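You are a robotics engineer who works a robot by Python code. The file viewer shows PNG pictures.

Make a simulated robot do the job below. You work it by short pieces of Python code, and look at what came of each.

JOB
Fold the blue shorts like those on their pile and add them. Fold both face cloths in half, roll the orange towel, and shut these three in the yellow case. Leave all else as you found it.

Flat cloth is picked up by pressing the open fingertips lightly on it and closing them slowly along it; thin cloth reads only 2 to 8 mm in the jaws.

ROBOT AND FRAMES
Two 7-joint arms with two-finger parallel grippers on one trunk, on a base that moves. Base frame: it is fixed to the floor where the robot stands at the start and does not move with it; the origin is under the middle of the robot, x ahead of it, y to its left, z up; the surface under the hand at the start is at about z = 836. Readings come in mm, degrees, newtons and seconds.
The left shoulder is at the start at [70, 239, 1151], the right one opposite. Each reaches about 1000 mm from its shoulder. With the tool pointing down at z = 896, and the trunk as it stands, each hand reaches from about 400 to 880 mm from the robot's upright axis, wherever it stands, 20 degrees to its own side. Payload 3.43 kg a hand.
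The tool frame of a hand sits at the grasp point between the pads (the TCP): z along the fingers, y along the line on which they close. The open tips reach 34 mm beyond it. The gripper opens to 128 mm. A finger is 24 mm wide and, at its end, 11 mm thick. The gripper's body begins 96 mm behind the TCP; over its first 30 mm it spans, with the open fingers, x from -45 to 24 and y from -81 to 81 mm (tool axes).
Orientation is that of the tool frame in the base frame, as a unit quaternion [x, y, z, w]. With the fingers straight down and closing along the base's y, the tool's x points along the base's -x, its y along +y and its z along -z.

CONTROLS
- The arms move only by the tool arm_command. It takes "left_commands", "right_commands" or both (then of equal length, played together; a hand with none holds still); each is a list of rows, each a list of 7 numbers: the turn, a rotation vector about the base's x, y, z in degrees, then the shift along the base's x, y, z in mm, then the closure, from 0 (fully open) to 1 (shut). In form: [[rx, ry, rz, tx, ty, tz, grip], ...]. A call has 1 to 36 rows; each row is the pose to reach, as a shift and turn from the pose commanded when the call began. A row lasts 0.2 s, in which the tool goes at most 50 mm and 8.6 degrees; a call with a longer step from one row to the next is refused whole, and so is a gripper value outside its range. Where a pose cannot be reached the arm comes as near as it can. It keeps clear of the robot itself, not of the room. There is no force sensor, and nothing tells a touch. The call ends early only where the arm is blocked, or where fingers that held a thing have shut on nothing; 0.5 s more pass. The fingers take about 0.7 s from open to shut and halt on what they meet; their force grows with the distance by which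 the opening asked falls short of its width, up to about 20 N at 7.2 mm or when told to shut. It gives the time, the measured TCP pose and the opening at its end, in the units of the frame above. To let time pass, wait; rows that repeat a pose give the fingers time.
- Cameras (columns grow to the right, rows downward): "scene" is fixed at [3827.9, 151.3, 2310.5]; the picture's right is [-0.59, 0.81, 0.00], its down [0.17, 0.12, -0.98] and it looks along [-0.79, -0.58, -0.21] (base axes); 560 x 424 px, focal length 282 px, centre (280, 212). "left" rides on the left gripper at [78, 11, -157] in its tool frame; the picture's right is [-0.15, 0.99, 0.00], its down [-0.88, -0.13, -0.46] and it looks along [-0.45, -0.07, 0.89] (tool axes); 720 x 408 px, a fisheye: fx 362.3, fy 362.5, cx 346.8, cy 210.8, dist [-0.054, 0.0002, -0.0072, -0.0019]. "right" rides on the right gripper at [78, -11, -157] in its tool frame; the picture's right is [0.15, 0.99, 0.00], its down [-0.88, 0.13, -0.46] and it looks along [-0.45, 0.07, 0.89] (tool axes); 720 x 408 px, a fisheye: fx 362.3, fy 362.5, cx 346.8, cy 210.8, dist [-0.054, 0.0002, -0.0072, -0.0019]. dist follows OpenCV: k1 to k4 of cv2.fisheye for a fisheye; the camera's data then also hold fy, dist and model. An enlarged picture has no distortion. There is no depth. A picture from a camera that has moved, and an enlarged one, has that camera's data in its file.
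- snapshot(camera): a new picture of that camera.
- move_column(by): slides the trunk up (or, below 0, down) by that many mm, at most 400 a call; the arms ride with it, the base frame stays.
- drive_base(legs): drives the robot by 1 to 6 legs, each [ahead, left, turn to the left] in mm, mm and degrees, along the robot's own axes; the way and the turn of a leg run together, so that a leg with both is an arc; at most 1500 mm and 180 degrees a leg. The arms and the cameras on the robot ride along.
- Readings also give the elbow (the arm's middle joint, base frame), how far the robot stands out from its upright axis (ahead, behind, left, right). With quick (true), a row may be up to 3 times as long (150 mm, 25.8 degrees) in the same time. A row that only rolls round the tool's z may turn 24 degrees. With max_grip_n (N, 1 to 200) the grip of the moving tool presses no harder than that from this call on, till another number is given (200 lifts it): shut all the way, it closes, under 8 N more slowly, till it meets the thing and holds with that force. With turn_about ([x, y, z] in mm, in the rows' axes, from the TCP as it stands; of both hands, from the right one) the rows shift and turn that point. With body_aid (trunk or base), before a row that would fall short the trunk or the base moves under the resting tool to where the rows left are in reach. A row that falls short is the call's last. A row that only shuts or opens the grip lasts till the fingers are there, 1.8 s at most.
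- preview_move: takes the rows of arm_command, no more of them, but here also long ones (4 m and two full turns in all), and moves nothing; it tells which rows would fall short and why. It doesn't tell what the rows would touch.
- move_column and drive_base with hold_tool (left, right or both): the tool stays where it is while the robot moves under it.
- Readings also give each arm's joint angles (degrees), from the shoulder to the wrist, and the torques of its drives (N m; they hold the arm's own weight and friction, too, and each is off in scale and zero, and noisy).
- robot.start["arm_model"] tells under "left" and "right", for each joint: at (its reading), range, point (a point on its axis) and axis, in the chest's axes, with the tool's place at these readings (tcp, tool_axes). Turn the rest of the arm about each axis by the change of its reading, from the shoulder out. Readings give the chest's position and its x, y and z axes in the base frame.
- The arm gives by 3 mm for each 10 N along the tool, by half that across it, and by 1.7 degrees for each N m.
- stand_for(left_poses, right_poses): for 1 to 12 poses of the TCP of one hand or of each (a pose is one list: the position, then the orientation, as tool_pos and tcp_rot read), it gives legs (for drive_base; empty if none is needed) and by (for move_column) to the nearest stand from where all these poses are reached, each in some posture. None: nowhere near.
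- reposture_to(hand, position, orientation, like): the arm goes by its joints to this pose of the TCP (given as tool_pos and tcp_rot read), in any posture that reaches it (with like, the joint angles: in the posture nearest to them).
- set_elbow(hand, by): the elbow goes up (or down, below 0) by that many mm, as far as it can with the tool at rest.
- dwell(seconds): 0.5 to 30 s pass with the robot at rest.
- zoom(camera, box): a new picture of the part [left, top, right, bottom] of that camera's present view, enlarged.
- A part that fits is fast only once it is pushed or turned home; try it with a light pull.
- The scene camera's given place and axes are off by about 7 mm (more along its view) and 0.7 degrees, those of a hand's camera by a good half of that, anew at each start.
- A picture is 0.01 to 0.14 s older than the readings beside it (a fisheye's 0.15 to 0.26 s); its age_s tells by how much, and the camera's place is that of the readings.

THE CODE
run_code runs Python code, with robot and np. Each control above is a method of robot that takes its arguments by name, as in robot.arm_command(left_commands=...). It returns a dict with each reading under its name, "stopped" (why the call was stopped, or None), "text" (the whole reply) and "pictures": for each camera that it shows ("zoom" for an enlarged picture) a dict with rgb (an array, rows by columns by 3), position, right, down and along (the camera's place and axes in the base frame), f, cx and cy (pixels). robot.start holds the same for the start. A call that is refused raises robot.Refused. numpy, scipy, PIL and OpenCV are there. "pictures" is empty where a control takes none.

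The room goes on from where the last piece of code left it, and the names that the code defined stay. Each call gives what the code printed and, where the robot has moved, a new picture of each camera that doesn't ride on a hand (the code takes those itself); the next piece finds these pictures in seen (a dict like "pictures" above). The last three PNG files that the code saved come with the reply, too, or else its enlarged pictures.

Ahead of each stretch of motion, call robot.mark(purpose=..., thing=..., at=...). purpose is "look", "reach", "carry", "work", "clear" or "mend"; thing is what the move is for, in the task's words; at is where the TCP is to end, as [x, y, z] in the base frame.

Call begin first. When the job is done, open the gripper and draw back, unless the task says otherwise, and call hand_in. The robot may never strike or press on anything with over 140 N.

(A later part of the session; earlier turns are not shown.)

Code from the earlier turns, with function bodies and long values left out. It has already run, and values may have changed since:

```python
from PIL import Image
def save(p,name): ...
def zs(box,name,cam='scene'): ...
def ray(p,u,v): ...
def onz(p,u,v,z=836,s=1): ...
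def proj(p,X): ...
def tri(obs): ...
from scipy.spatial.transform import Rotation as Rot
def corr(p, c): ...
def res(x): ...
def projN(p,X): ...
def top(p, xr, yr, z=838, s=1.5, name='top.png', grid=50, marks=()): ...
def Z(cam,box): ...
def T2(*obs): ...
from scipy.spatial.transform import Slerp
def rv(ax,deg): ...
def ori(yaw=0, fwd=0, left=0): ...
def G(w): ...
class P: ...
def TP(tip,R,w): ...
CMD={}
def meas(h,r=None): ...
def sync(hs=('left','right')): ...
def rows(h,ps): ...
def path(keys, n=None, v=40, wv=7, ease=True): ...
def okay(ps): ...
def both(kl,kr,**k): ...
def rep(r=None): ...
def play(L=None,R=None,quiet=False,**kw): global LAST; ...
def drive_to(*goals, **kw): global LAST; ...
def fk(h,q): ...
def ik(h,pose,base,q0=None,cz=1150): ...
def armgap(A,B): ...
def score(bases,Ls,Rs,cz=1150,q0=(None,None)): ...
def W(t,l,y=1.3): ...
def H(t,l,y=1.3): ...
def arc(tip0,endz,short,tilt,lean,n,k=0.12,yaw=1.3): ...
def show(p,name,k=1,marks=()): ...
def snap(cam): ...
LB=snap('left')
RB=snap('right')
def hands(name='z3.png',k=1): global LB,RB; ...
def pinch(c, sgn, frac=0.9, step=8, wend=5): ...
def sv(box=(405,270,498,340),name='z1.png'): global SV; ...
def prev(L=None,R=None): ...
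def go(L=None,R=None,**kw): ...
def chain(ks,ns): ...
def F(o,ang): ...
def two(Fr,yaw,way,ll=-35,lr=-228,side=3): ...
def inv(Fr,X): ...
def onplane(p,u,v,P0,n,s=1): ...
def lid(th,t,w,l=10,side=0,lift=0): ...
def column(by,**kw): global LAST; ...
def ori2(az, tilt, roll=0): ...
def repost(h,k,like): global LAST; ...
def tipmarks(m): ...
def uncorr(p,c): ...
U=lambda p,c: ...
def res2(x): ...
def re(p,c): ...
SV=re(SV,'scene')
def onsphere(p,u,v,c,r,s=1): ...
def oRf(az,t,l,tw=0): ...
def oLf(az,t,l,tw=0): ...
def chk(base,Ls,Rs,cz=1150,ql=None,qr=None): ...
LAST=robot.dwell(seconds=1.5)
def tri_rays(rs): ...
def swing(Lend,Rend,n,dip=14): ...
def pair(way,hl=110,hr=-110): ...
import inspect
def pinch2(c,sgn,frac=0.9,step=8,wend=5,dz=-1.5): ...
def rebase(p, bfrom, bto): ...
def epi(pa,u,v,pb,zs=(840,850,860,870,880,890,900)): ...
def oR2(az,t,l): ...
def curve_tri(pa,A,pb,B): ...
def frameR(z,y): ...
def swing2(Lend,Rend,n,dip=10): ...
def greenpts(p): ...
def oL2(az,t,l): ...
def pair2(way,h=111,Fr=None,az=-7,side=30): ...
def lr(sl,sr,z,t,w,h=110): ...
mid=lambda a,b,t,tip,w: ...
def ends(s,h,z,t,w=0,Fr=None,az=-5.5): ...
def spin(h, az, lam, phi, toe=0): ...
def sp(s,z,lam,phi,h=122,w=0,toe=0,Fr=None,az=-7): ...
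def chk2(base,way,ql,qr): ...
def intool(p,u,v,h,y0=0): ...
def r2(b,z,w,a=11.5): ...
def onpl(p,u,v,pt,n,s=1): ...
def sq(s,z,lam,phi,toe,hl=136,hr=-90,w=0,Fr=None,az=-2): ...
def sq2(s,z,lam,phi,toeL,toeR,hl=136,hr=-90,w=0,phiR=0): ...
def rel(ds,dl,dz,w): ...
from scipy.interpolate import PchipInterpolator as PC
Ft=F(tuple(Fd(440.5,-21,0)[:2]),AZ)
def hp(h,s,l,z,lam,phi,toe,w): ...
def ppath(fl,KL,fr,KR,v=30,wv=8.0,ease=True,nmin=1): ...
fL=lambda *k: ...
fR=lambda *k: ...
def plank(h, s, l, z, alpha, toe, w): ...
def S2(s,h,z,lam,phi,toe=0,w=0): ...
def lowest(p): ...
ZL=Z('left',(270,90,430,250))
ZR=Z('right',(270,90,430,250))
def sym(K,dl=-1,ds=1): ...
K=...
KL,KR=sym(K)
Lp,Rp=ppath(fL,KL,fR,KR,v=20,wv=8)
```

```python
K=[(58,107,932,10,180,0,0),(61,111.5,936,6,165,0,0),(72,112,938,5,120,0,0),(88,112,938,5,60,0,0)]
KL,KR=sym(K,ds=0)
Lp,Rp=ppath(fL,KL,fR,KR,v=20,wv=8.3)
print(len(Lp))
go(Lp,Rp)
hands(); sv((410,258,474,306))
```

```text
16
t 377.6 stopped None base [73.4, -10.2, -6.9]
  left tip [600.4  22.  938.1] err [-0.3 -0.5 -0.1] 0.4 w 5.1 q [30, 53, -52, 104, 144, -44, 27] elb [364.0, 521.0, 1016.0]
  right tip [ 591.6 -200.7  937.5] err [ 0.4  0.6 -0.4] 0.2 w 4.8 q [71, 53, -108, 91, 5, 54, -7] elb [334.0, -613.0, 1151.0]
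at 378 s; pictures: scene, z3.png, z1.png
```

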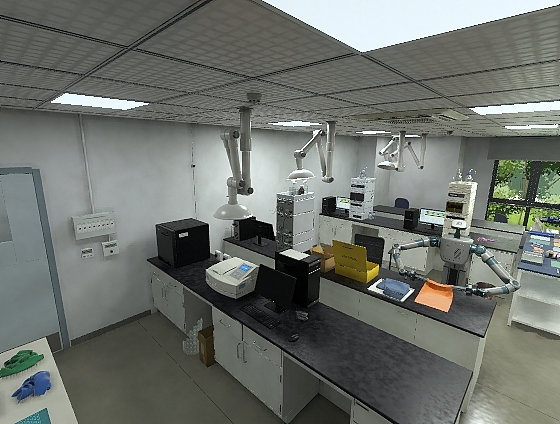

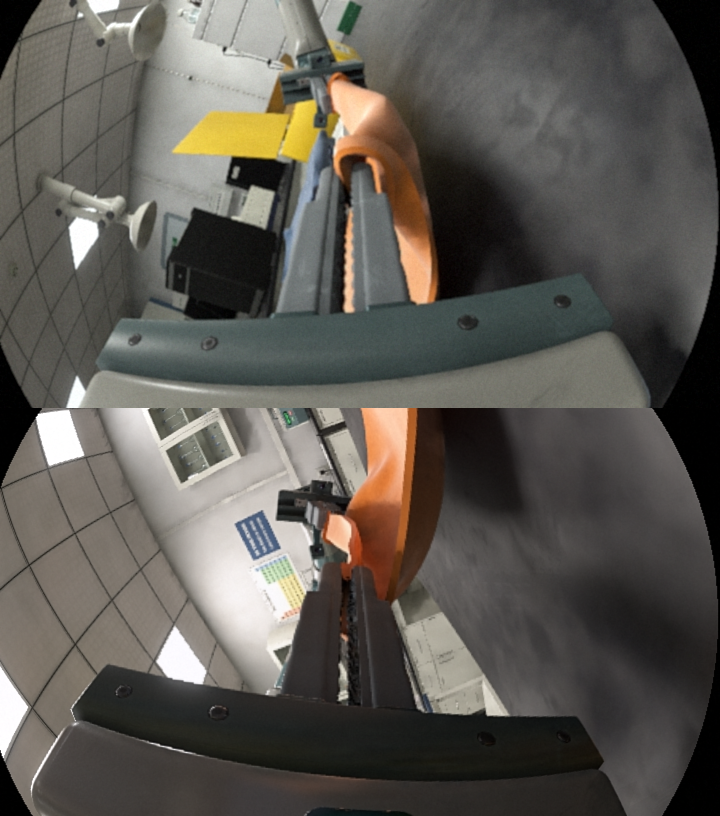

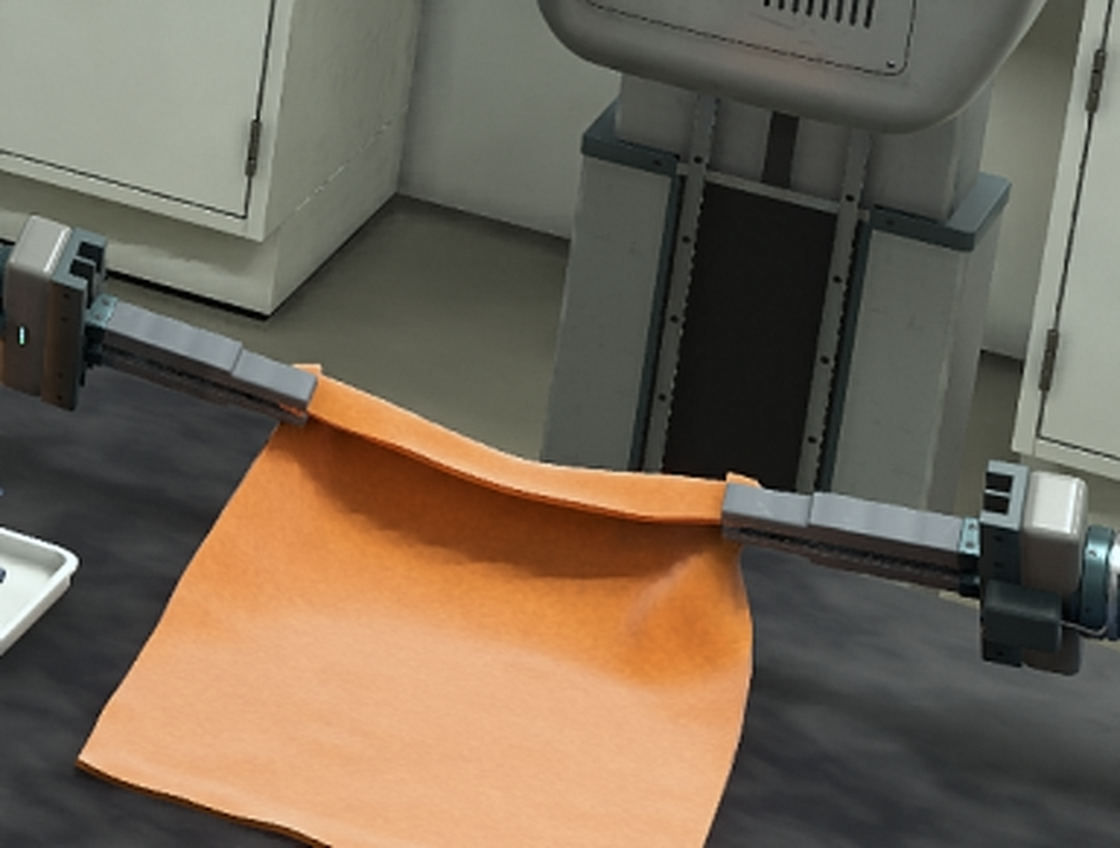

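```python
print('far edge',inv(Ft,onz(SV,78/2,762/2,840)))
K=[(88,112,938,5,60,0,0),(105,114,937,6,15,0,0),(122,114,934,8,-30,0,0),(132,114,928,11,-66,0,0)]
KL,KR=sym(K,ds=0)
Lp,Rp=ppath(fL,KL,fR,KR,v=20,wv=8.3)
print(len(Lp),[int(lowest(p)[2]) for p in Lp],[int(lowest(p)[2]) for p in Rp])
go(Lp,Rp)
hands(); sv((410,258,474,306))
```

```text
far edge [ 452.1 -147.9  840. ]
17 [869, 873, 879, 886, 895, 904, 906, 906, 906, 907, 898, 890, 883, 878, 874, 871, 870] [869, 873, 877, 869, 863, 859, 856, 856, 857, 860, 865, 872, 880, 878, 874, 871, 870]
t 381.6 stopped None base [73.4, -10.2, -6.9]
  left tip [644.2  22.4 927.3] err [-0.6 -0.4 -0.5] 0.4 w 5.1 q [44, 53, -66, 98, 146, -43, 152] elb [413.0, 515.0, 1059.0]
  right tip [ 635.1 -204.5  927.7] err [ 0.1  0.6 -0.3] 0.2 w 4.5 q [83, 46, -124, 85, 13, 55, 116] elb [385.0, -585.0, 1196.0]
at 382 s; pictures: scene, z3.png, z1.png
```

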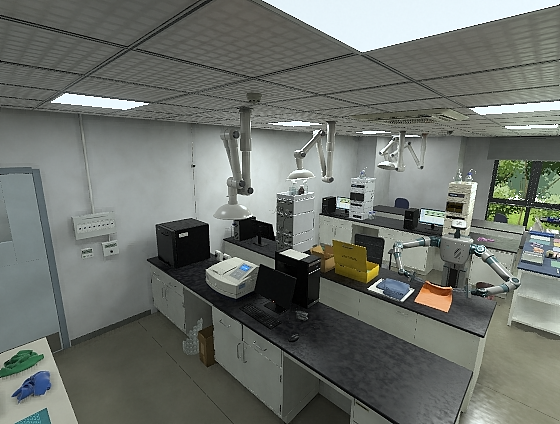

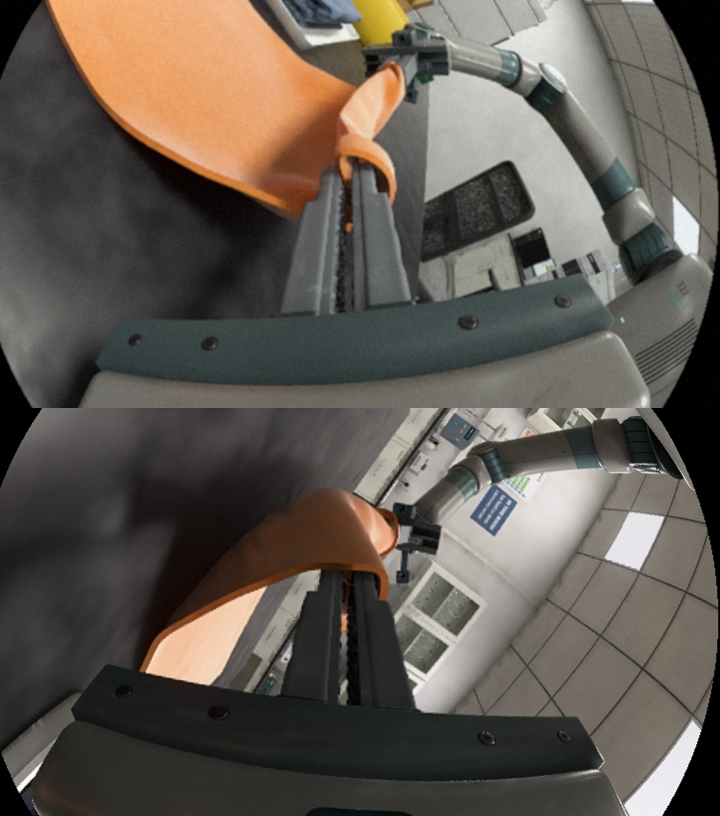

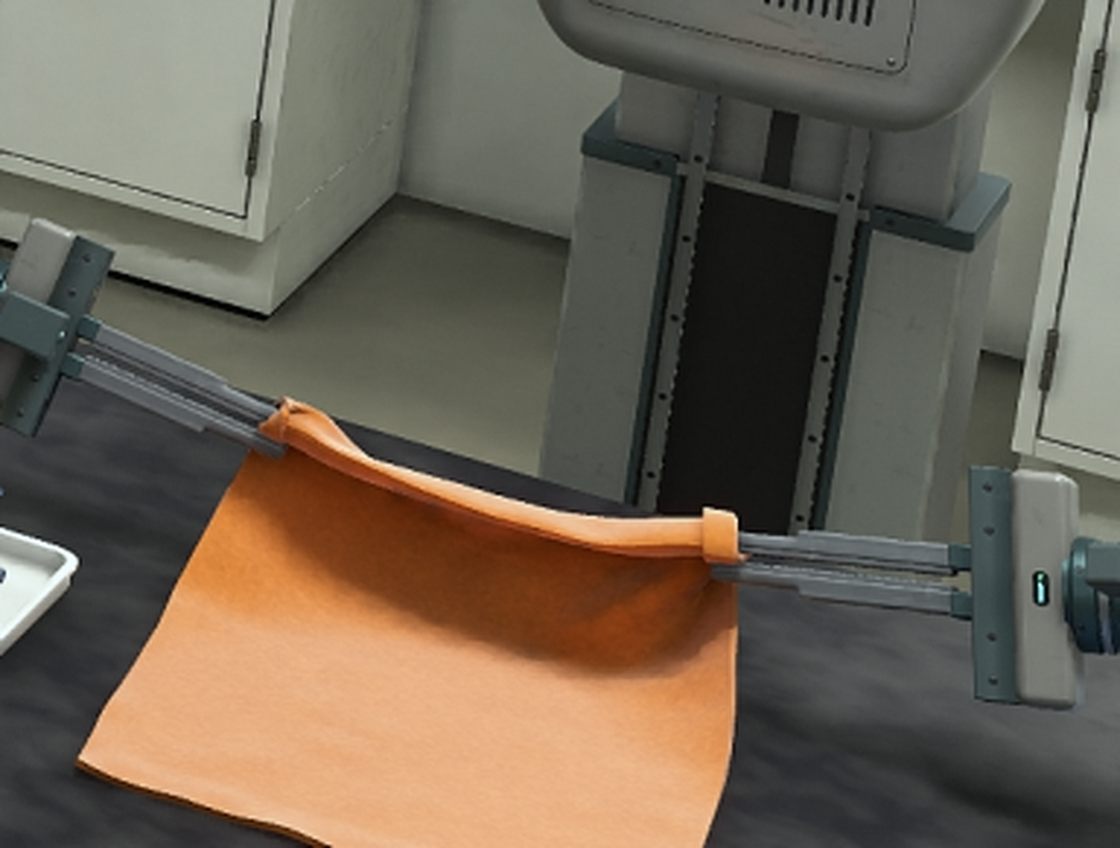

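```python
ZL=Z('left',(270,30,470,230)); ZR=Z('right',(260,50,440,230))
Image.fromarray(np.hstack([ZL['rgb'],ZR['rgb']])).save('z2.png'); sv((423,273,459,300))
print(LAST["left joints allow a turn about the tool's z of"],LAST["right joints allow a turn about the tool's z of"])
```

```text
[350.0, -30.0] [70.0, -340.0]
at 382 s; pictures: z2.png, z1.png
```

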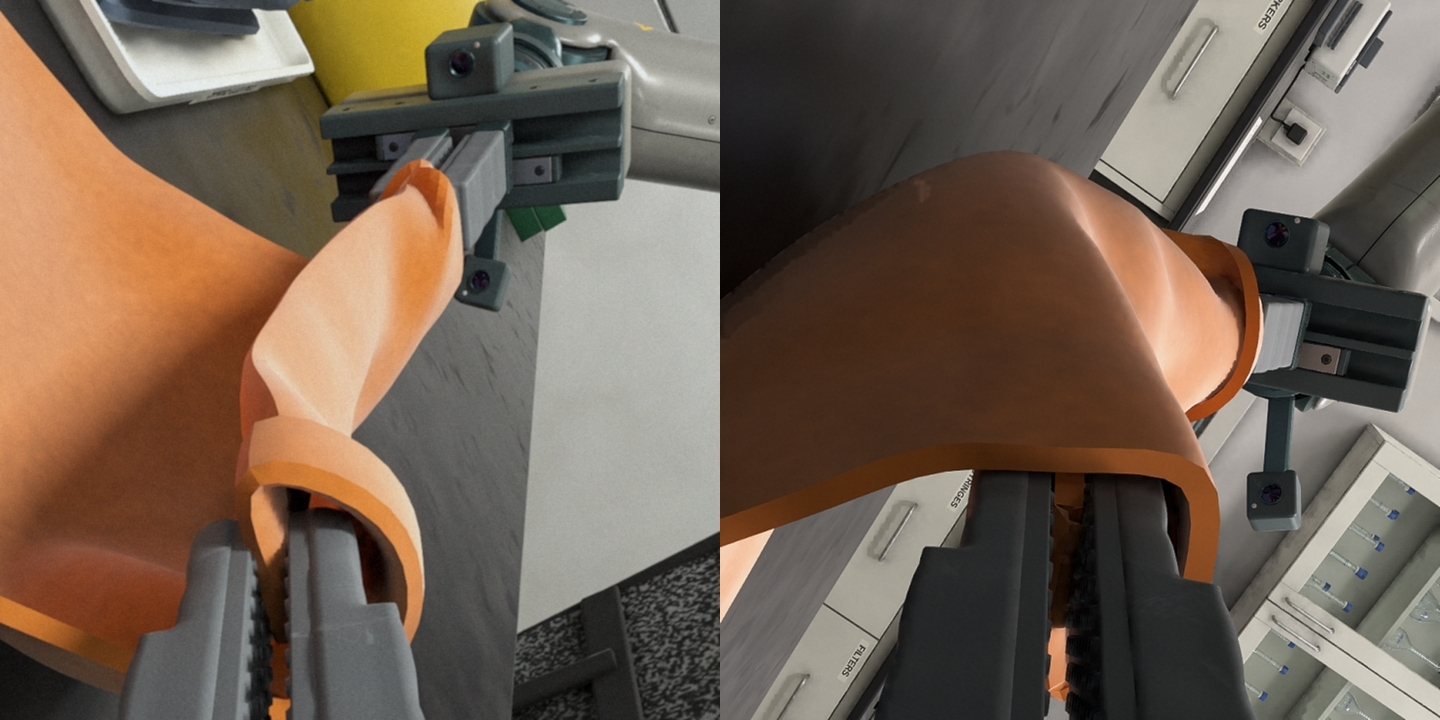

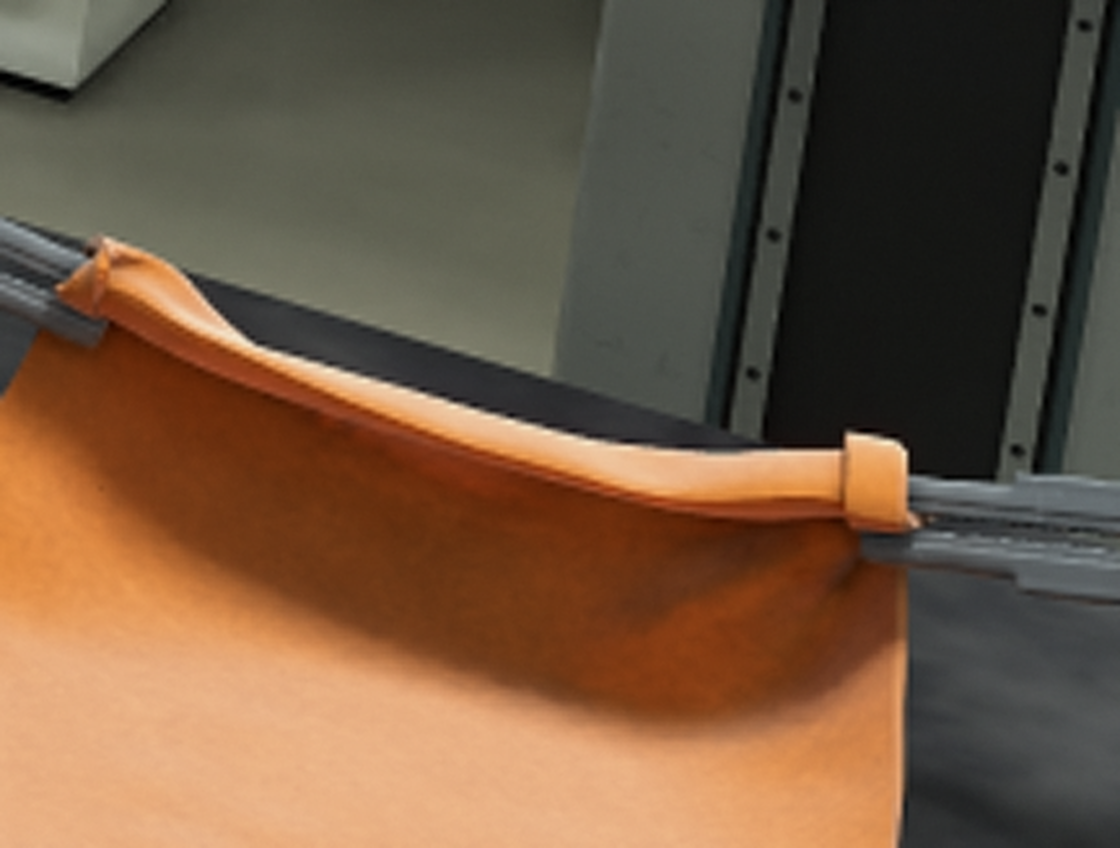

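```python
KL=[(132,113,928,11,-66,0,0),(116,112.5,902,17,-72,0,0),(94,111.5,878,24,-75,0,0),(79,110.5,862,28,-76,0,0)]
KR=[(132,-115,928,11,-66,0,0),(116,-114.5,902,17,-76,0,0),(94,-113.5,878,24,-83,0,0),(79,-112.5,862,28,-86,0,0)]
Lp,Rp=ppath(fL,KL,fR,KR,v=17,wv=6)
print(len(Lp),[int(lowest(p)[2]) for p in Lp],[int(lowest(p)[2]) for p in Rp])
go(Lp,Rp)
ZL=Z('left',(250,20,470,240)); ZR=Z('right',(240,20,460,240))
Image.fromarray(np.hstack([ZL['rgb'],ZR['rgb']])).save('z2.png'); sv((420,272,464,305))
```

```text
7 [867, 862, 858, 856, 853, 850, 848] [867, 862, 858, 856, 854, 851, 850]
t 383.7 stopped None base [73.4, -10.2, -6.9]
  left tip [591.1  22.4 861.8] err [-0.6 -0.2 -0.1] 0.4 w 4.8 q [65, 57, -100, 110, 137, -24, 173] elb [445.0, 527.0, 1135.0]
  right tip [ 582.  -200.   861.7] err [-0.2  0.3 -0.3] 0.2 w 4.5 q [90, 48, -134, 98, 3, 36, 140] elb [380.0, -593.0, 1225.0]
at 384 s; pictures: scene, z2.png, z1.png
```

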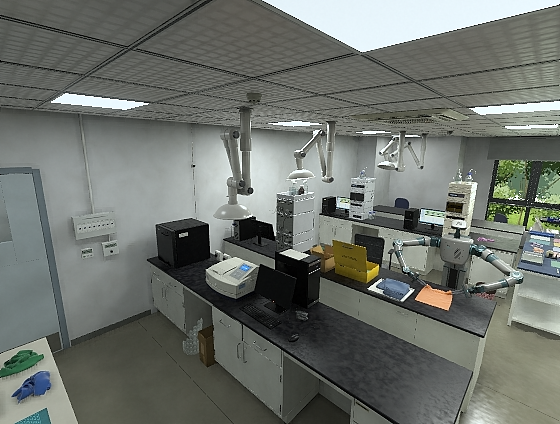

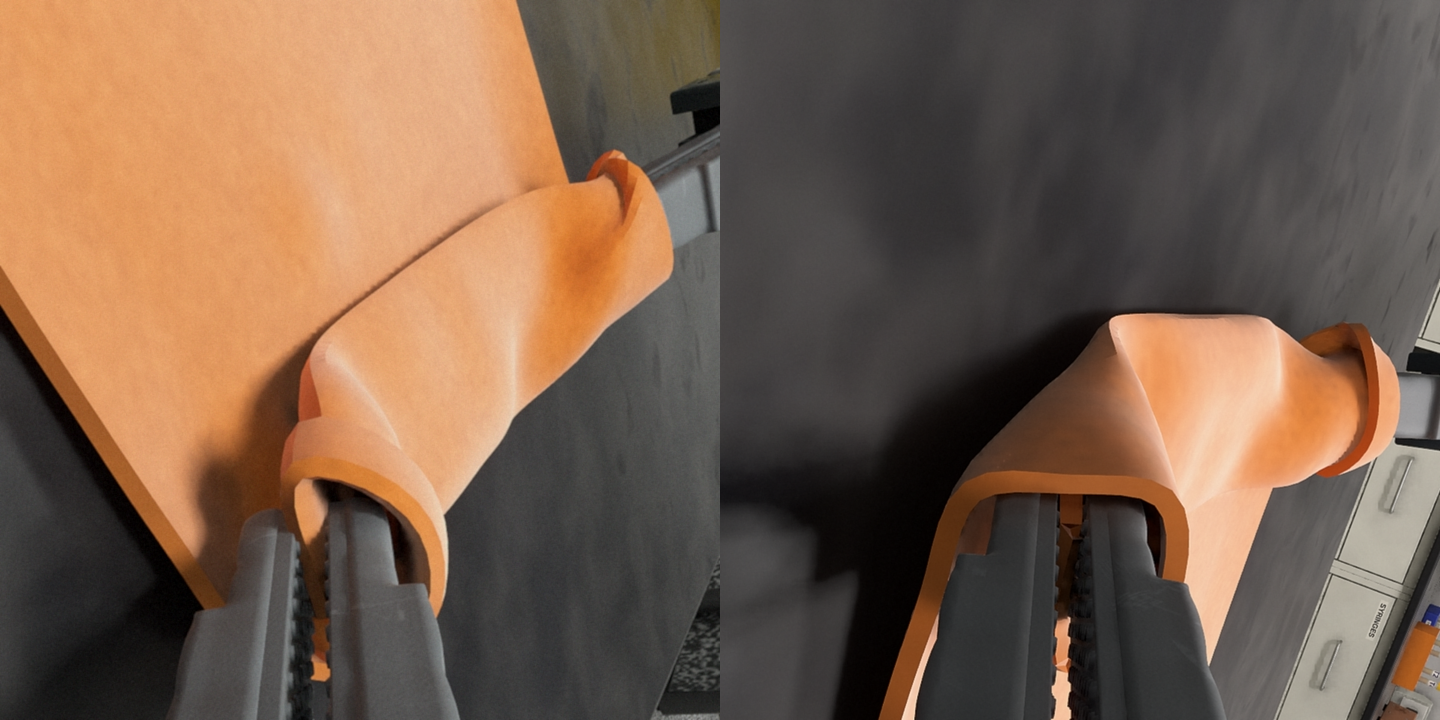

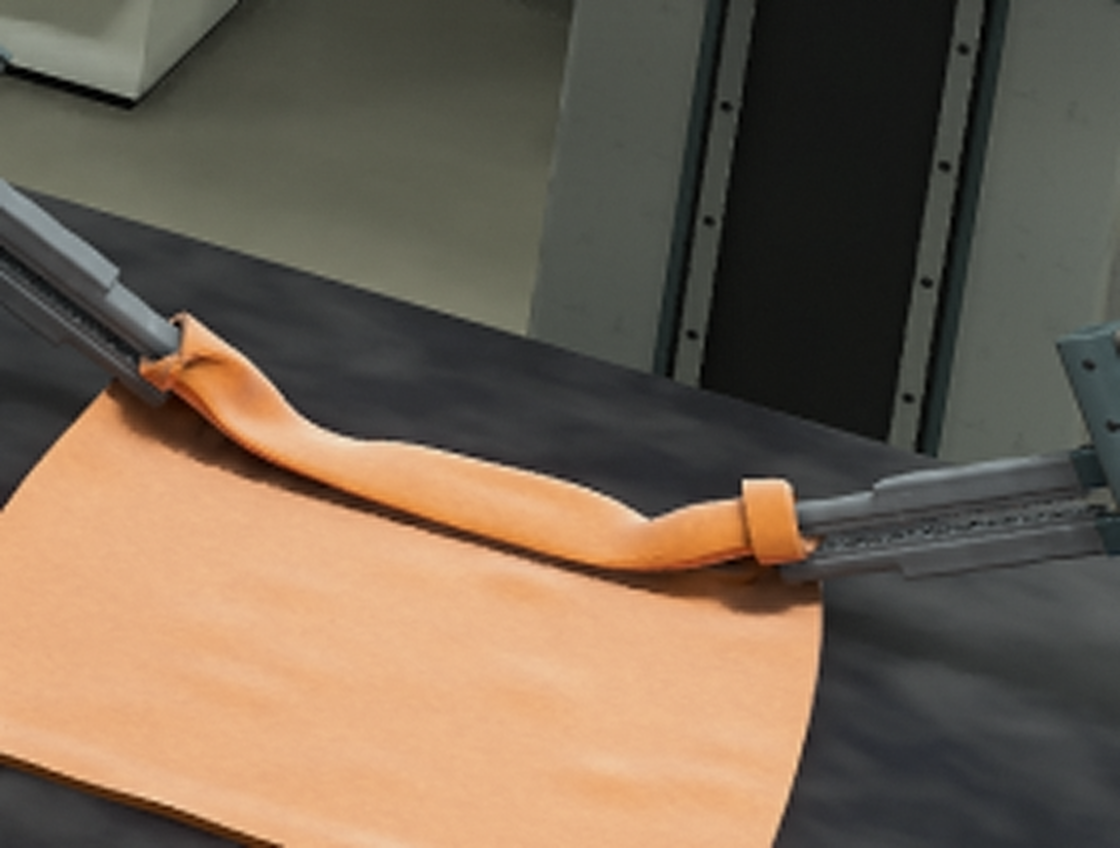

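```python
robot.mark(purpose='clear',thing='orange towel',at=[595,100,885])
seq=[(0,0,13),(4,1,13),(13,3,13),(25,6,13),(38,9,13),(52,13,13)]
Lp=[fL(79,110.5+d,862+dz,28,-76,0,w) for d,dz,w in seq]; Rp=[fR(79,-112.5-d,862+dz,28,-86,0,w) for d,dz,w in seq]
go(Lp,Rp)
ZL=Z('left',(250,20,470,240)); ZR=Z('right',(240,20,460,240))
Image.fromarray(np.hstack([ZL['rgb'],ZR['rgb']])).save('z2.png'); sv((420,272,464,305))
```

```text
t 386.1 stopped None base [73.4, -10.2, -6.9]
  left tip [593.8  74.2 874.1] err [ 0.1 -0.3 -0.8] 0.5 w 12.8 q [64, 63, -96, 109, 141, -31, 169] elb [414.0, 556.0, 1145.0]
  right tip [ 579.9 -251.8  874.1] err [-0.   0.5 -0.9] 0.3 w 13.1 q [91, 53, -133, 96, -2, 43, 143] elb [351.0, -615.0, 1230.0]
at 386 s; pictures: scene, z2.png, z1.png
```

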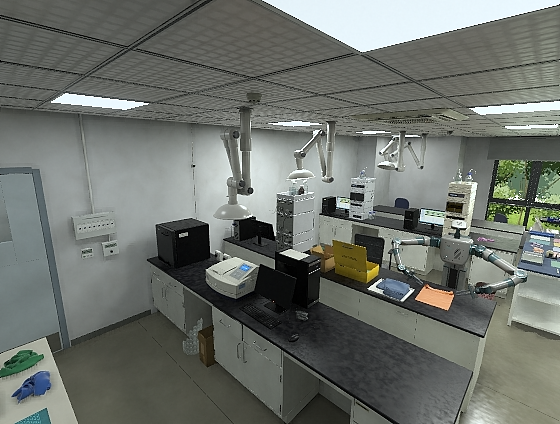

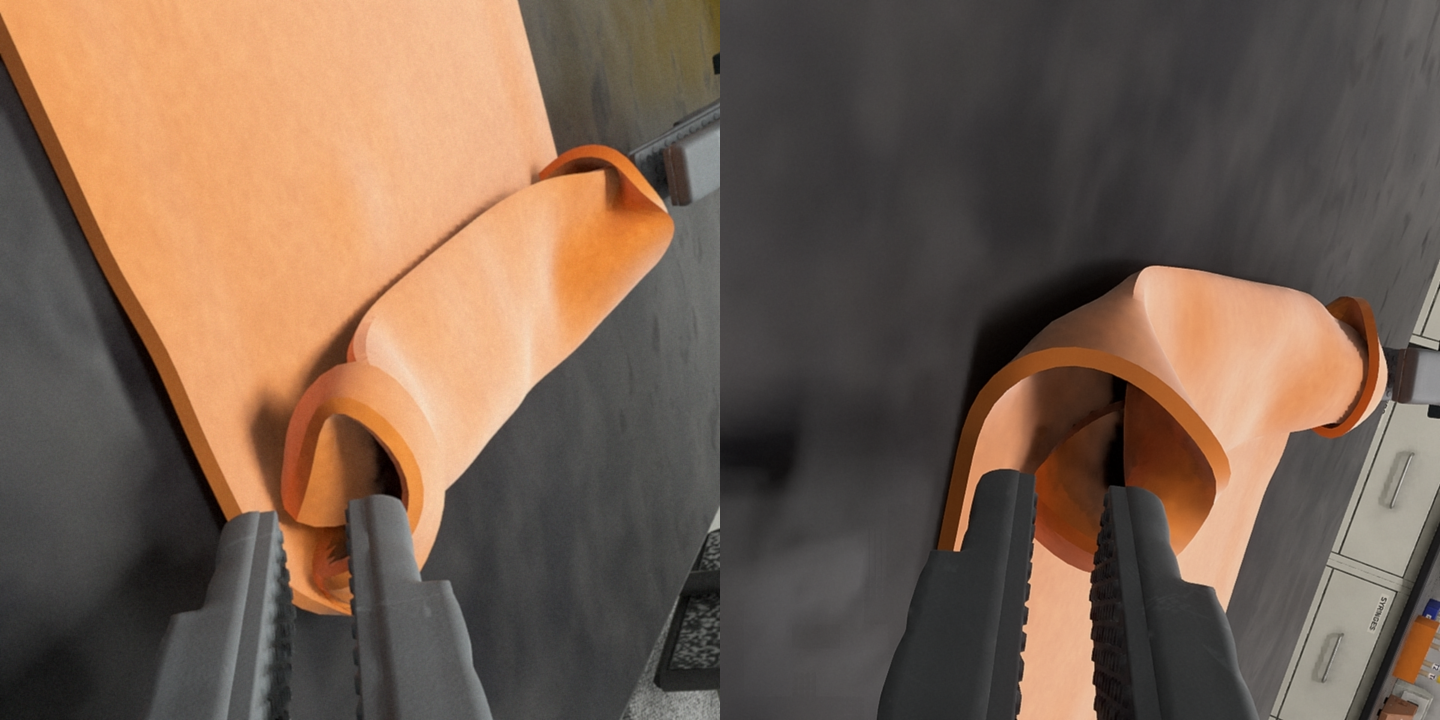

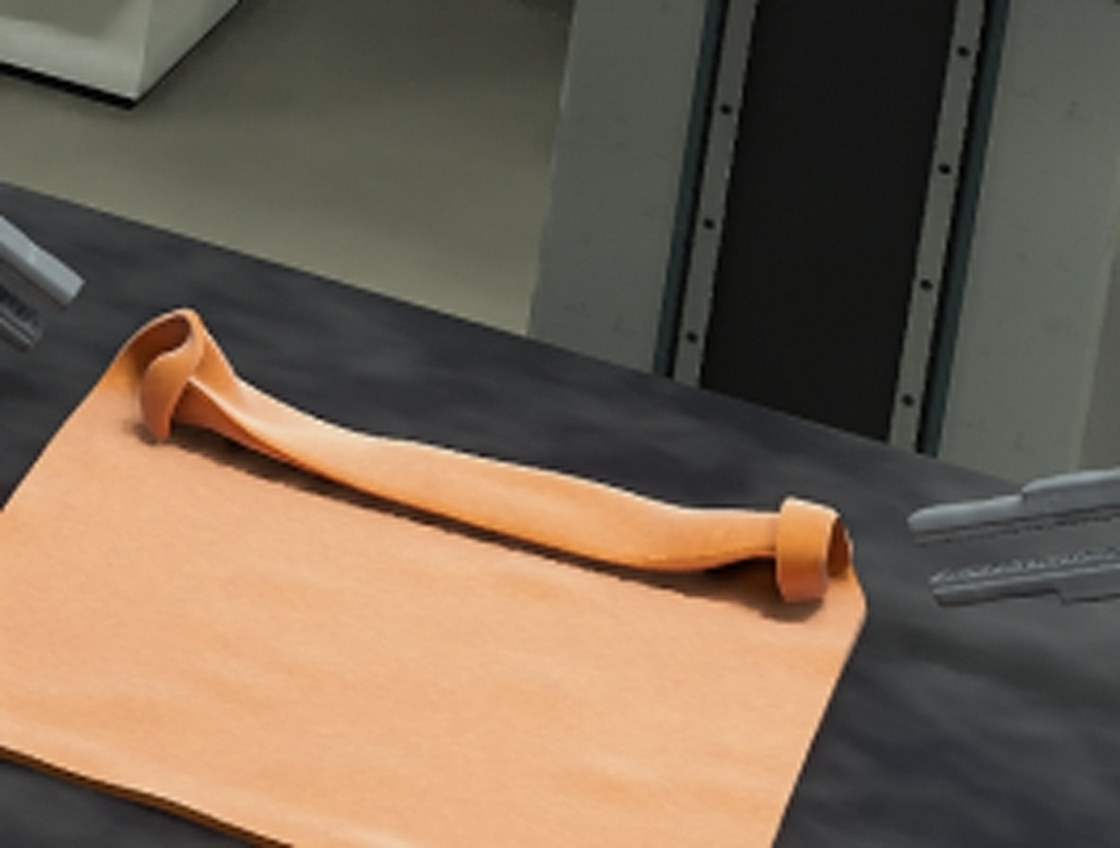

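```python
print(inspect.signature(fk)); r=fk('left',np.array(LAST['left_joint angles'])); print(type(r),[np.shape(x) if not hasattr(x,'as_quat') else 'Rot' for x in r]); print(r[0])
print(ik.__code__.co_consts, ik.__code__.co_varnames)
print(LAST['chest position'],LAST['chest axes'])
for nm,obs in [('L cuff top',[(ZL,385,385),(SV,815/2,503/2)]),('L cuff tip',[(ZL,300,522),(SV,818/2,603/2)]),('R cuff top',[(ZL,640,168),(SV,188/2,310/2)]),('R cuff tip',[(ZL,540,178),(SV,160/2,440/2)])]:
    t=tri(obs); print(nm,inv(Ft,t[0]),t[1])
print('front of middle',[inv(Ft,onz(ZL,u,v,843)) for u,v in [(380,292),(430,250),(490,208)]],[inv(Ft,onz(SV,u/2,v/2,843)) for u,v in [(330,480),(480,535),(620,572)]])
print('back of middle',[inv(Ft,onz(ZL,u,v,848)) for u,v in [(470,465),(530,385),(600,335)]], inv(Ft,onz(ZR,430,266,842)))
print('top silhouette',[inv(Ft,onpl(SV,u,v,Ft(58,0,0),Ft(1,0,0)-Ft(0,0,0),2)) for u,v in [(240,380),(330,428),(450,450),(580,480),(680,507),(770,513)]])
```

```text
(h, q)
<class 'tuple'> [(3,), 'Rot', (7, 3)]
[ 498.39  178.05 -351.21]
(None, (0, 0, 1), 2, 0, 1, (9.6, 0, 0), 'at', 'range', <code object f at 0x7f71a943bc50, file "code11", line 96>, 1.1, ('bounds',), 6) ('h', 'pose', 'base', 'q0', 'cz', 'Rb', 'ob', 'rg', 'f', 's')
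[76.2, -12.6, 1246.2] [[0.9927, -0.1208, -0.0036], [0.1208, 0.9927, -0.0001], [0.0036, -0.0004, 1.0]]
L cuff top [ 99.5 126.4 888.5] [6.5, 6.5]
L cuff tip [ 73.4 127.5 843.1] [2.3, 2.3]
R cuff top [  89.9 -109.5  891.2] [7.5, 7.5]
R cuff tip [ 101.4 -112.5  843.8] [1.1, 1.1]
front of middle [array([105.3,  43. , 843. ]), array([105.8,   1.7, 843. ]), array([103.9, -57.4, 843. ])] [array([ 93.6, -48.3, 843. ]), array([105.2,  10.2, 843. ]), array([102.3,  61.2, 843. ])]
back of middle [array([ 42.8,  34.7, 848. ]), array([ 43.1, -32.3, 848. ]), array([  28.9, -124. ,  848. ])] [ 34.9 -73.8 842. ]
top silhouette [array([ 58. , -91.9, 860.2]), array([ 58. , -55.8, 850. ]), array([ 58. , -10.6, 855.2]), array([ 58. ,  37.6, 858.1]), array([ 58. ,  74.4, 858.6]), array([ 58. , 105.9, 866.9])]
at 386 s; pictures: none, as the robot has not moved
```

```python
from scipy.optimize import least_squares
RG=np.array(robot.start['arm_model']['left']['range'])
def chestT(base=None,cz=None):
    base=base or tuple(LAST['robot x, y, heading']); cz=cz or LAST['chest position'][2]
    Rb=Rot.from_euler('z',base[2],degrees=True); return Rb,np.array([base[0],base[1],cz])+Rb.apply([9.6,0,0])
def fkw(h,q,w=0,T=None):
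    Rb,ob=T or chestT(); p,R,pts=fk(h,np.array(q,float)); return P(ob+Rb.apply(p),Rb*R,w),ob+Rb.apply(pts)
for h in ('left','right'):
    p,pts=fkw(h,LAST[h+'_joint angles']); print(p.p.round(),meas(h).p.round(),pts[3].round(),LAST[h+'_elbow'],np.degrees((p.R.inv()*meas(h).R).magnitude()).round(1))
def ikE(h,pose,ez,q0,T=None):
    T=T or chestT()
    def f(q):
        p,pts=fkw(h,q,T=T); return np.r_[p.p-pose.p,np.degrees((p.R*pose.R.inv()).as_rotvec())*4,(pts[3][2]-ez)*0.05]
    s=least_squares(f,np.clip(q0,RG[:,0]+2,RG[:,1]-2),bounds=(RG[:,0]+1,RG[:,1]-1))
    return s.x,np.linalg.norm(s.fun[:6]),fkw(h,s.x,T=T)[1]
for toe in (15,25):
  for s,al in ((58,20),(190,20),(300,13),(520,15)):
    for ez in (1000,1080,1160):
        a=ikE('left',plank('left',s,65,855,al,toe,27),ez,[40,40,-90,125,130,70,90])
        b=ikE('right',plank('right',s,-65,855,al,toe,27),ez,[50,45,-100,125,130,70,90])
        print(toe,s,ez,'L',round(a[1]),a[0].round().astype(int).tolist(),a[2][3].round().tolist(),'R',round(b[1]),b[0].round().astype(int).tolist(),b[2][3].round().tolist())
```

```text
[599. 106. 895.] [595. 104. 890.] [ 419.  558. 1147.] [414.0, 556.0, 1145.0] 0.5
[ 584. -280.  895.] [ 579. -282.  890.] [ 357. -614. 1232.] [351.0, -615.0, 1230.0] 0.5
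15 58 1000 L 0 [53, 27, -116, 134, 148, 104, 104] [504.0, 345.0, 1000.0] R 0 [44, 42, -103, 136, 144, 79, 95] [318.0, -547.0, 1000.0]
15 58 1080 L 0 [69, 16, -135, 134, 158, 114, 124] [567.0, 268.0, 1076.0] R 0 [67, 33, -131, 136, 146, 93, 115] [425.0, -508.0, 1080.0]
15 58 1160 L 1 [69, 16, -136, 134, 159, 114, 125] [569.0, 265.0, 1080.0] R 0 [77, 23, -146, 136, 151, 102, 129] [484.0, -451.0, 1130.0]
15 190 1000 L 0 [49, 33, -94, 121, 156, 79, 96] [484.0, 387.0, 1000.0] R 0 [45, 39, -86, 120, 158, 61, 89] [337.0, -533.0, 1000.0]
15 190 1080 L 0 [66, 29, -116, 121, 160, 86, 113] [547.0, 355.0, 1080.0] R 0 [64, 37, -111, 120, 156, 69, 108] [407.0, -529.0, 1080.0]
15 190 1160 L 0 [73, 25, -125, 121, 163, 89, 122] [570.0, 330.0, 1117.0] R 0 [80, 29, -133, 120, 157, 76, 127] [472.0, -486.0, 1160.0]
15 300 1000 L 0 [50, 30, -88, 103, 151, 63, 98] [493.0, 371.0, 1000.0] R 0 [48, 34, -83, 101, 151, 48, 95] [373.0, -499.0, 1000.0]
15 300 1080 L 0 [66, 28, -111, 103, 155, 72, 115] [550.0, 349.0, 1080.0] R 0 [65, 32, -108, 101, 150, 57, 115] [433.0, -498.0, 1080.0]
15 300 1160 L 0 [81, 20, -134, 103, 162, 79, 134] [590.0, 290.0, 1160.0] R 0 [80, 24, -132, 101, 153, 66, 134] [489.0, -457.0, 1160.0]
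15 520 1000 L 0 [52, 13, -63, 56, 158, 26, 82] [526.0, 247.0, 1000.0] R 0 [54, 11, -63, 48, 163, 13, 76] [466.0, -349.0, 1012.0]
15 520 1080 L 0 [67, 16, -99, 56, 158, 33, 117] [570.0, 256.0, 1080.0] R 0 [67, 12, -100, 48, 146, 21, 127] [499.0, -365.0, 1080.0]
15 520 1160 L 0 [79, 10, -130, 56, 163, 38, 143] [593.0, 221.0, 1145.0] R 0 [81, 3, -146, 48, 151, 32, 168] [535.0, -315.0, 1158.0]
25 58 1000 L 0 [49, 36, -111, 135, 143, 84, 101] [468.0, 413.0, 1000.0] R 0 [35, 50, -89, 134, 145, 56, 91] [254.0, -582.0, 1000.0]
25 58 1080 L 0 [68, 25, -135, 135, 147, 99, 121] [554.0, 336.0, 1080.0] R 0 [62, 44, -124, 134, 139, 71, 112] [365.0, -567.0, 1080.0]
25 58 1160 L 0 [76, 17, -146, 135, 152, 106, 133] [582.0, 276.0, 1120.0] R 0 [78, 32, -146, 134, 139, 85, 128] [450.0, -510.0, 1141.0]
25 190 1000 L 0 [45, 39, -88, 121, 155, 61, 94] [457.0, 430.0, 1000.0] R 0 [40, 44, -79, 118, 160, 43, 86] [304.0, -556.0, 1000.0]
25 190 1080 L 0 [64, 36, -113, 121, 154, 70, 113] [525.0, 405.0, 1080.0] R 0 [61, 43, -106, 118, 151, 51, 109] [373.0, -561.0, 1080.0]
25 190 1160 L 0 [80, 27, -135, 121, 155, 79, 132] [578.0, 342.0, 1160.0] R 0 [79, 35, -132, 118, 147, 61, 130] [442.0, -526.0, 1160.0]
25 300 1000 L 0 [47, 35, -83, 103, 149, 47, 98] [475.0, 403.0, 1000.0] R 0 [46, 37, -78, 99, 149, 31, 96] [354.0, -519.0, 1000.0]
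25 300 1080 L 0 [65, 33, -109, 103, 148, 57, 118] [534.0, 387.0, 1080.0] R 0 [64, 36, -105, 99, 141, 42, 121] [412.0, -523.0, 1080.0]
25 300 1160 L 0 [80, 25, -133, 103, 150, 67, 137] [581.0, 332.0, 1160.0] R 0 [80, 29, -131, 99, 140, 54, 141] [471.0, -487.0, 1160.0]
25 520 1000 L 0 [53, 16, -63, 53, 163, 11, 79] [530.0, 267.0, 1008.0] R 0 [51, 8, -44, 41, 95, -11, 128] [461.0, -334.0, 1000.0]
25 520 1080 L 0 [67, 18, -99, 53, 138, 20, 136] [568.0, 275.0, 1080.0] R 0 [58, 12, -68, 41, 163, -3, 81] [475.0, -360.0, 1031.0]
25 520 1160 L 0 [81, 10, -142, 53, 143, 34, 171] [597.0, 221.0, 1160.0] R 1 [58, 12, -68, 41, 163, -3, 81] [476.0, -360.0, 1031.0]
at 386 s; pictures: none, as the robot has not moved
```

```python
def jplan(h,qend,tips,pend,wv=8.0,v=35,wend=None,n0=60):
    q0=np.array(LAST[h+'_joint angles'],float); T=chestT(); c0=CMD[h]
    p0=fkw(h,q0,T=T)[0]; off=c0.tip()-p0.tip(); dR=c0.R*p0.R.inv()
    tips=np.array([c0.tip()]+list(tips)+[pend.tip()]); I=PC(np.linspace(0,1,len(tips)),tips)
    pe=fkw(h,qend,T=T)[0]; dRe=pend.R*pe.R.inv(); sl=Slerp([0,1],Rot.concatenate([dR,dRe]))
    out=[]; qs=[]; q=q0.copy()
    for t in np.linspace(0,1,n0+1)[1:]:
        qi=q0*(1-t)+np.array(qend)*t; tg=I(t)-off*(1-t)
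        f=lambda x: np.r_[(fkw(h,x,T=T)[0].tip()-tg),(x-qi)*np.array([.15,.15,.15,.1,1.5,1.5,1.5])]
        q=least_squares(f,np.clip(q,RG[:,0]+1.5,RG[:,1]-1.5),bounds=(RG[:,0]+1,RG[:,1]-1)).x
        out.append(TP(I(t),sl(t)*fkw(h,q,T=T)[0].R,c0.w*(1-t)+pend.w*t)); qs.append(q.copy())
    return out,qs
def resamp(*paths,starts,wv=8.0,v=35):
    n=len(paths[0]); C=[0]
    for i in range(n):
        c=0
        for pth,s0 in zip(paths,starts):
            a=s0 if i==0 else pth[i-1]; b=pth[i]
            c=max(c,np.linalg.norm(a.p-b.p)/v,np.degrees((a.R.inv()*b.R).magnitude())/wv)
        C.append(C[-1]+c+1e-9)
    N=int(np.ceil(C[-1]+1)); w=np.ones(N); w[0]=w[-1]=0.5; u=np.cumsum(w)/w.sum()*C[-1]; tt=np.interp(u,C,np.arange(n+1)); res=[]
    for pth,s0 in zip(paths,starts):
        A=[s0]+list(pth); sl=Slerp(np.arange(n+1),Rot.concatenate([a.R for a in A])); X=np.array([a.tip() for a in A]); W_=[a.w for a in A]
        res.append([TP([np.interp(t,np.arange(n+1),X[:,k]) for k in range(3)],sl(min(t,n)),float(np.interp(t,np.arange(n+1),W_))) for t in tt])
    return res,tt/n
TOE=22
pL=plank('left',45,66,890,20,TOE,27); pR=plank('right',45,-66,890,20,TOE,27)
qL=ikE('left',pL,1070,[60,30,-120,135,147,95,115]); qR=ikE('right',pR,1090,[60,40,-120,135,141,78,108]); print(qL[0].round(),qR[0].round())
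A,qa=jplan('left',qL[0],[Ft(75,160,905),Ft(62,120,912)],pL); B,qb=jplan('right',qR[0],[Ft(75,-160,915),Ft(62,-120,925)],pR)
(Lp,Rp),tt=resamp(A,B,starts=[CMD['left'],CMD['right']])
print(len(Lp))
for i in range(4,60,5):
    pa,pta=fkw('left',qa[i]); pb,ptb=fkw('right',qb[i])
    print(qa[i].round().astype(int).tolist(),int(lowest(A[i])[2]),int(pta[5][2]),int(pta[3][2]),A[i].R.apply([0,0,1]).round(2),'|',qb[i].round().astype(int).tolist(),int(lowest(B[i])[2]),int(ptb[5][2]),int(ptb[3][2]),B[i].R.apply([0,0,1]).round(2))
print(prev(Lp,Rp))
```

```text
[  66.   25. -130.  141.  150.  106.  114.] [  65.   42. -126.  141.  143.   81.  109.]
20
[65, 66, -99, 115, 141, -20, 164] 867 1010 1155 [ 0.09 -0.89 -0.45] | [89, 54, -134, 95, 10, 46, 140] 855 983 1220 [ 0.1   0.94 -0.34]
[65, 68, -102, 121, 142, -8, 160] 872 1011 1160 [ 0.21 -0.88 -0.42] | [86, 55, -134, 96, 23, 49, 137] 844 958 1207 [ 0.18  0.96 -0.2 ]
[65, 69, -105, 126, 143, 3, 155] 877 1011 1162 [ 0.33 -0.86 -0.4 ] | [83, 56, -135, 97, 35, 52, 135] 834 932 1192 [ 0.28  0.96 -0.07]
[65, 68, -108, 130, 144, 14, 150] 880 1010 1161 [ 0.43 -0.82 -0.38] | [79, 57, -136, 100, 47, 55, 132] 827 907 1177 [0.39 0.92 0.04]
[66, 67, -111, 134, 144, 26, 146] 883 1009 1156 [ 0.51 -0.77 -0.37] | [76, 56, -136, 104, 59, 58, 129] 825 887 1161 [0.51 0.85 0.12]
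[66, 64, -114, 138, 145, 37, 141] 887 1009 1147 [ 0.58 -0.73 -0.36] | [72, 55, -136, 109, 71, 62, 126] 831 877 1146 [0.62 0.76 0.17]
[66, 59, -117, 140, 146, 49, 137] 891 1009 1135 [ 0.64 -0.68 -0.36] | [70, 54, -136, 116, 83, 65, 123] 845 879 1131 [0.73 0.66 0.17]
[67, 54, -120, 142, 147, 60, 132] 895 1010 1123 [ 0.68 -0.64 -0.36] | [67, 52, -135, 122, 95, 68, 120] 865 892 1118 [0.82 0.56 0.12]
[67, 48, -123, 143, 146, 71, 128] 899 1005 1110 [ 0.73 -0.59 -0.35] | [66, 50, -134, 129, 107, 71, 117] 873 914 1108 [0.88 0.48 0.04]
[67, 41, -126, 143, 146, 83, 123] 902 999 1095 [ 0.77 -0.54 -0.34] | [65, 48, -131, 134, 119, 74, 115] 883 939 1100 [ 0.91  0.42 -0.08]
[67, 33, -128, 143, 149, 94, 119] 907 997 1083 [ 0.81 -0.48 -0.34] | [65, 45, -129, 138, 131, 77, 112] 892 964 1094 [ 0.91  0.37 -0.2 ]
[66, 25, -130, 141, 150, 106, 114] 900 986 1069 [ 0.85 -0.41 -0.32] | [65, 42, -126, 141, 143, 81, 109] 900 986 1089 [ 0.89  0.34 -0.32]
True
at 386 s; pictures: scene
```

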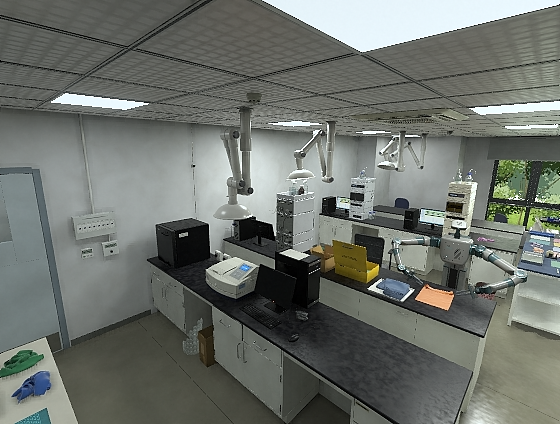

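```python
def jplan(h,qend,tips,pend,n0=60,bump=None):
    q0=np.array(LAST[h+'_joint angles'],float); T=chestT(); c0=CMD[h]
    p0=fkw(h,q0,T=T)[0]; off=c0.tip()-p0.tip(); dR=c0.R*p0.R.inv()
    tips=np.array([c0.tip()]+list(tips)+[pend.tip()]); I=PC(np.linspace(0,1,len(tips)),tips)
    pe=fkw(h,qend,T=T)[0]; dRe=pend.R*pe.R.inv(); sl=Slerp([0,1],Rot.concatenate([dR,dRe]))
    out=[]; qs=[]; q=q0.copy(); bump=np.zeros(7) if bump is None else np.array(bump,float)
    for t in np.linspace(0,1,n0+1)[1:]:
        qi=q0*(1-t)+np.array(qend)*t+bump*np.sin(np.pi*t); tg=I(t)-off*(1-t)
        f=lambda x: np.r_[(fkw(h,x,T=T)[0].tip()-tg),(x-qi)*np.array([.15,.15,.15,.1,1.5,1.5,1.5])]
        q=least_squares(f,np.clip(q,RG[:,0]+1.5,RG[:,1]-1.5),bounds=(RG[:,0]+1,RG[:,1]-1)).x
        out.append(TP(I(t),sl(t)*fkw(h,q,T=T)[0].R,c0.w*(1-t)+pend.w*t)); qs.append(q.copy())
    return out,qs
TOE=25
pL=plank('left',56,66,884,20,TOE,27); pR=plank('right',56,-66,884,20,TOE,27)
qL=ikE('left',pL,1070,[60,30,-120,135,147,95,115]); qR=ikE('right',pR,1090,[60,40,-120,135,141,78,108]); print(qL[0].round(),qR[0].round())
A,qa=jplan('left',qL[0],[Ft(85,160,905),Ft(80,120,912)],pL); B,qb=jplan('right',qR[0],[Ft(85,-160,925),Ft(80,-120,930)],pR,bump=[8,0,0,0,0,-28,0])
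(Lp,Rp),tt=resamp(A,B,starts=[CMD['left'],CMD['right']])
print(len(Lp))
for i in range(4,60,5):
    pa,pta=fkw('left',qa[i]); pb,ptb=fkw('right',qb[i])
    print(qa[i].round().astype(int).tolist(),int(lowest(A[i])[2]),int(pta[5][2]),int(pta[3][2]),'|',qb[i].round().astype(int).tolist(),int(lowest(B[i])[2]),int(ptb[5][2]),int(ptb[3][2]),B[i].R.apply([0,0,1]).round(2))
print(prev(Lp,Rp))
```

```text
[  65.   30. -128.  139.  147.   97.  113.] [  63.   46. -122.  139.  143.   71.  109.]
19
[65, 65, -98, 115, 141, -20, 164] 867 1010 1155 | [91, 56, -134, 101, 10, 38, 140] 867 999 1229 [ 0.17  0.91 -0.38]
[65, 67, -101, 120, 142, -10, 159] 873 1012 1160 | [91, 60, -134, 105, 22, 34, 137] 869 996 1227 [ 0.29  0.9  -0.32]
[65, 68, -104, 124, 142, 1, 155] 878 1011 1162 | [90, 62, -134, 110, 34, 30, 135] 872 994 1223 [ 0.39  0.88 -0.27]
[66, 68, -107, 128, 143, 12, 150] 881 1010 1161 | [88, 63, -134, 113, 46, 28, 132] 874 991 1218 [ 0.46  0.85 -0.24]
[66, 67, -110, 132, 143, 22, 145] 884 1008 1156 | [86, 64, -133, 116, 58, 28, 129] 876 986 1212 [ 0.52  0.83 -0.21]
[66, 64, -113, 135, 144, 33, 141] 886 1006 1148 | [84, 63, -132, 118, 70, 29, 126] 878 978 1202 [ 0.57  0.8  -0.18]
[66, 60, -115, 137, 145, 44, 136] 890 1004 1137 | [81, 62, -131, 121, 82, 32, 123] 882 969 1190 [ 0.62  0.77 -0.14]
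[66, 55, -118, 139, 145, 54, 131] 893 1002 1126 | [77, 60, -130, 124, 95, 38, 120] 888 961 1175 [ 0.68  0.72 -0.11]
[66, 50, -120, 140, 146, 65, 127] 897 1000 1113 | [73, 58, -129, 127, 107, 45, 117] 897 956 1157 [ 0.75  0.65 -0.11]
[66, 44, -123, 141, 146, 75, 122] 899 996 1100 | [70, 55, -127, 131, 119, 53, 115] 892 957 1135 [ 0.81  0.57 -0.14]
[66, 37, -125, 141, 147, 86, 118] 901 989 1085 | [66, 51, -125, 135, 131, 62, 112] 891 965 1112 [ 0.85  0.48 -0.21]
[65, 30, -128, 139, 147, 97, 113] 893 979 1069 | [63, 46, -122, 139, 143, 71, 109] 893 978 1090 [ 0.87  0.39 -0.31]
True
at 386 s; pictures: scene
```

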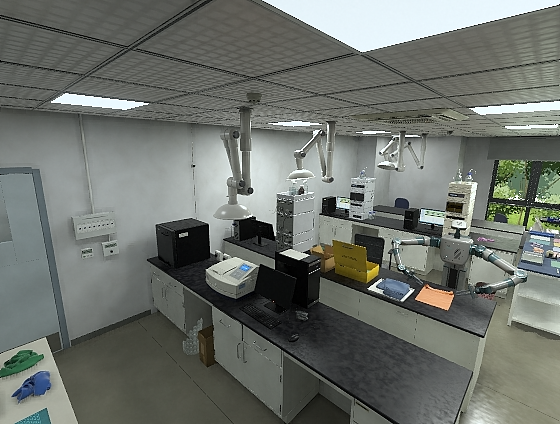

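```python
A,qa=jplan('left',qL[0],[Ft(85,162,918),Ft(80,120,924)],pL)
(Lp,Rp),tt=resamp(A,B,starts=[CMD['left'],CMD['right']])
robot.mark(purpose='reach',thing='orange towel',at=[540,-5,907])
go(Lp,Rp)
hands(); sv((414,262,470,304))
```

```text
t 390.5 stopped None base [73.4, -10.2, -6.9]
  left tip [570.2 -22.  894.9] err [-0.6 -0.8 -0.4] 0.0 w 25.0 q [59, 34, -120, 139, 146, 92, 106] elb [505.0, 391.0, 1045.0]
  right tip [ 565.  -153.   894.5] err [-0.3  0.  -0.8] 0.2 w 25.0 q [39, 50, -91, 138, 148, 59, 90] elb [263.0, -587.0, 1018.0]
at 391 s; pictures: scene, z3.png, z1.png
```

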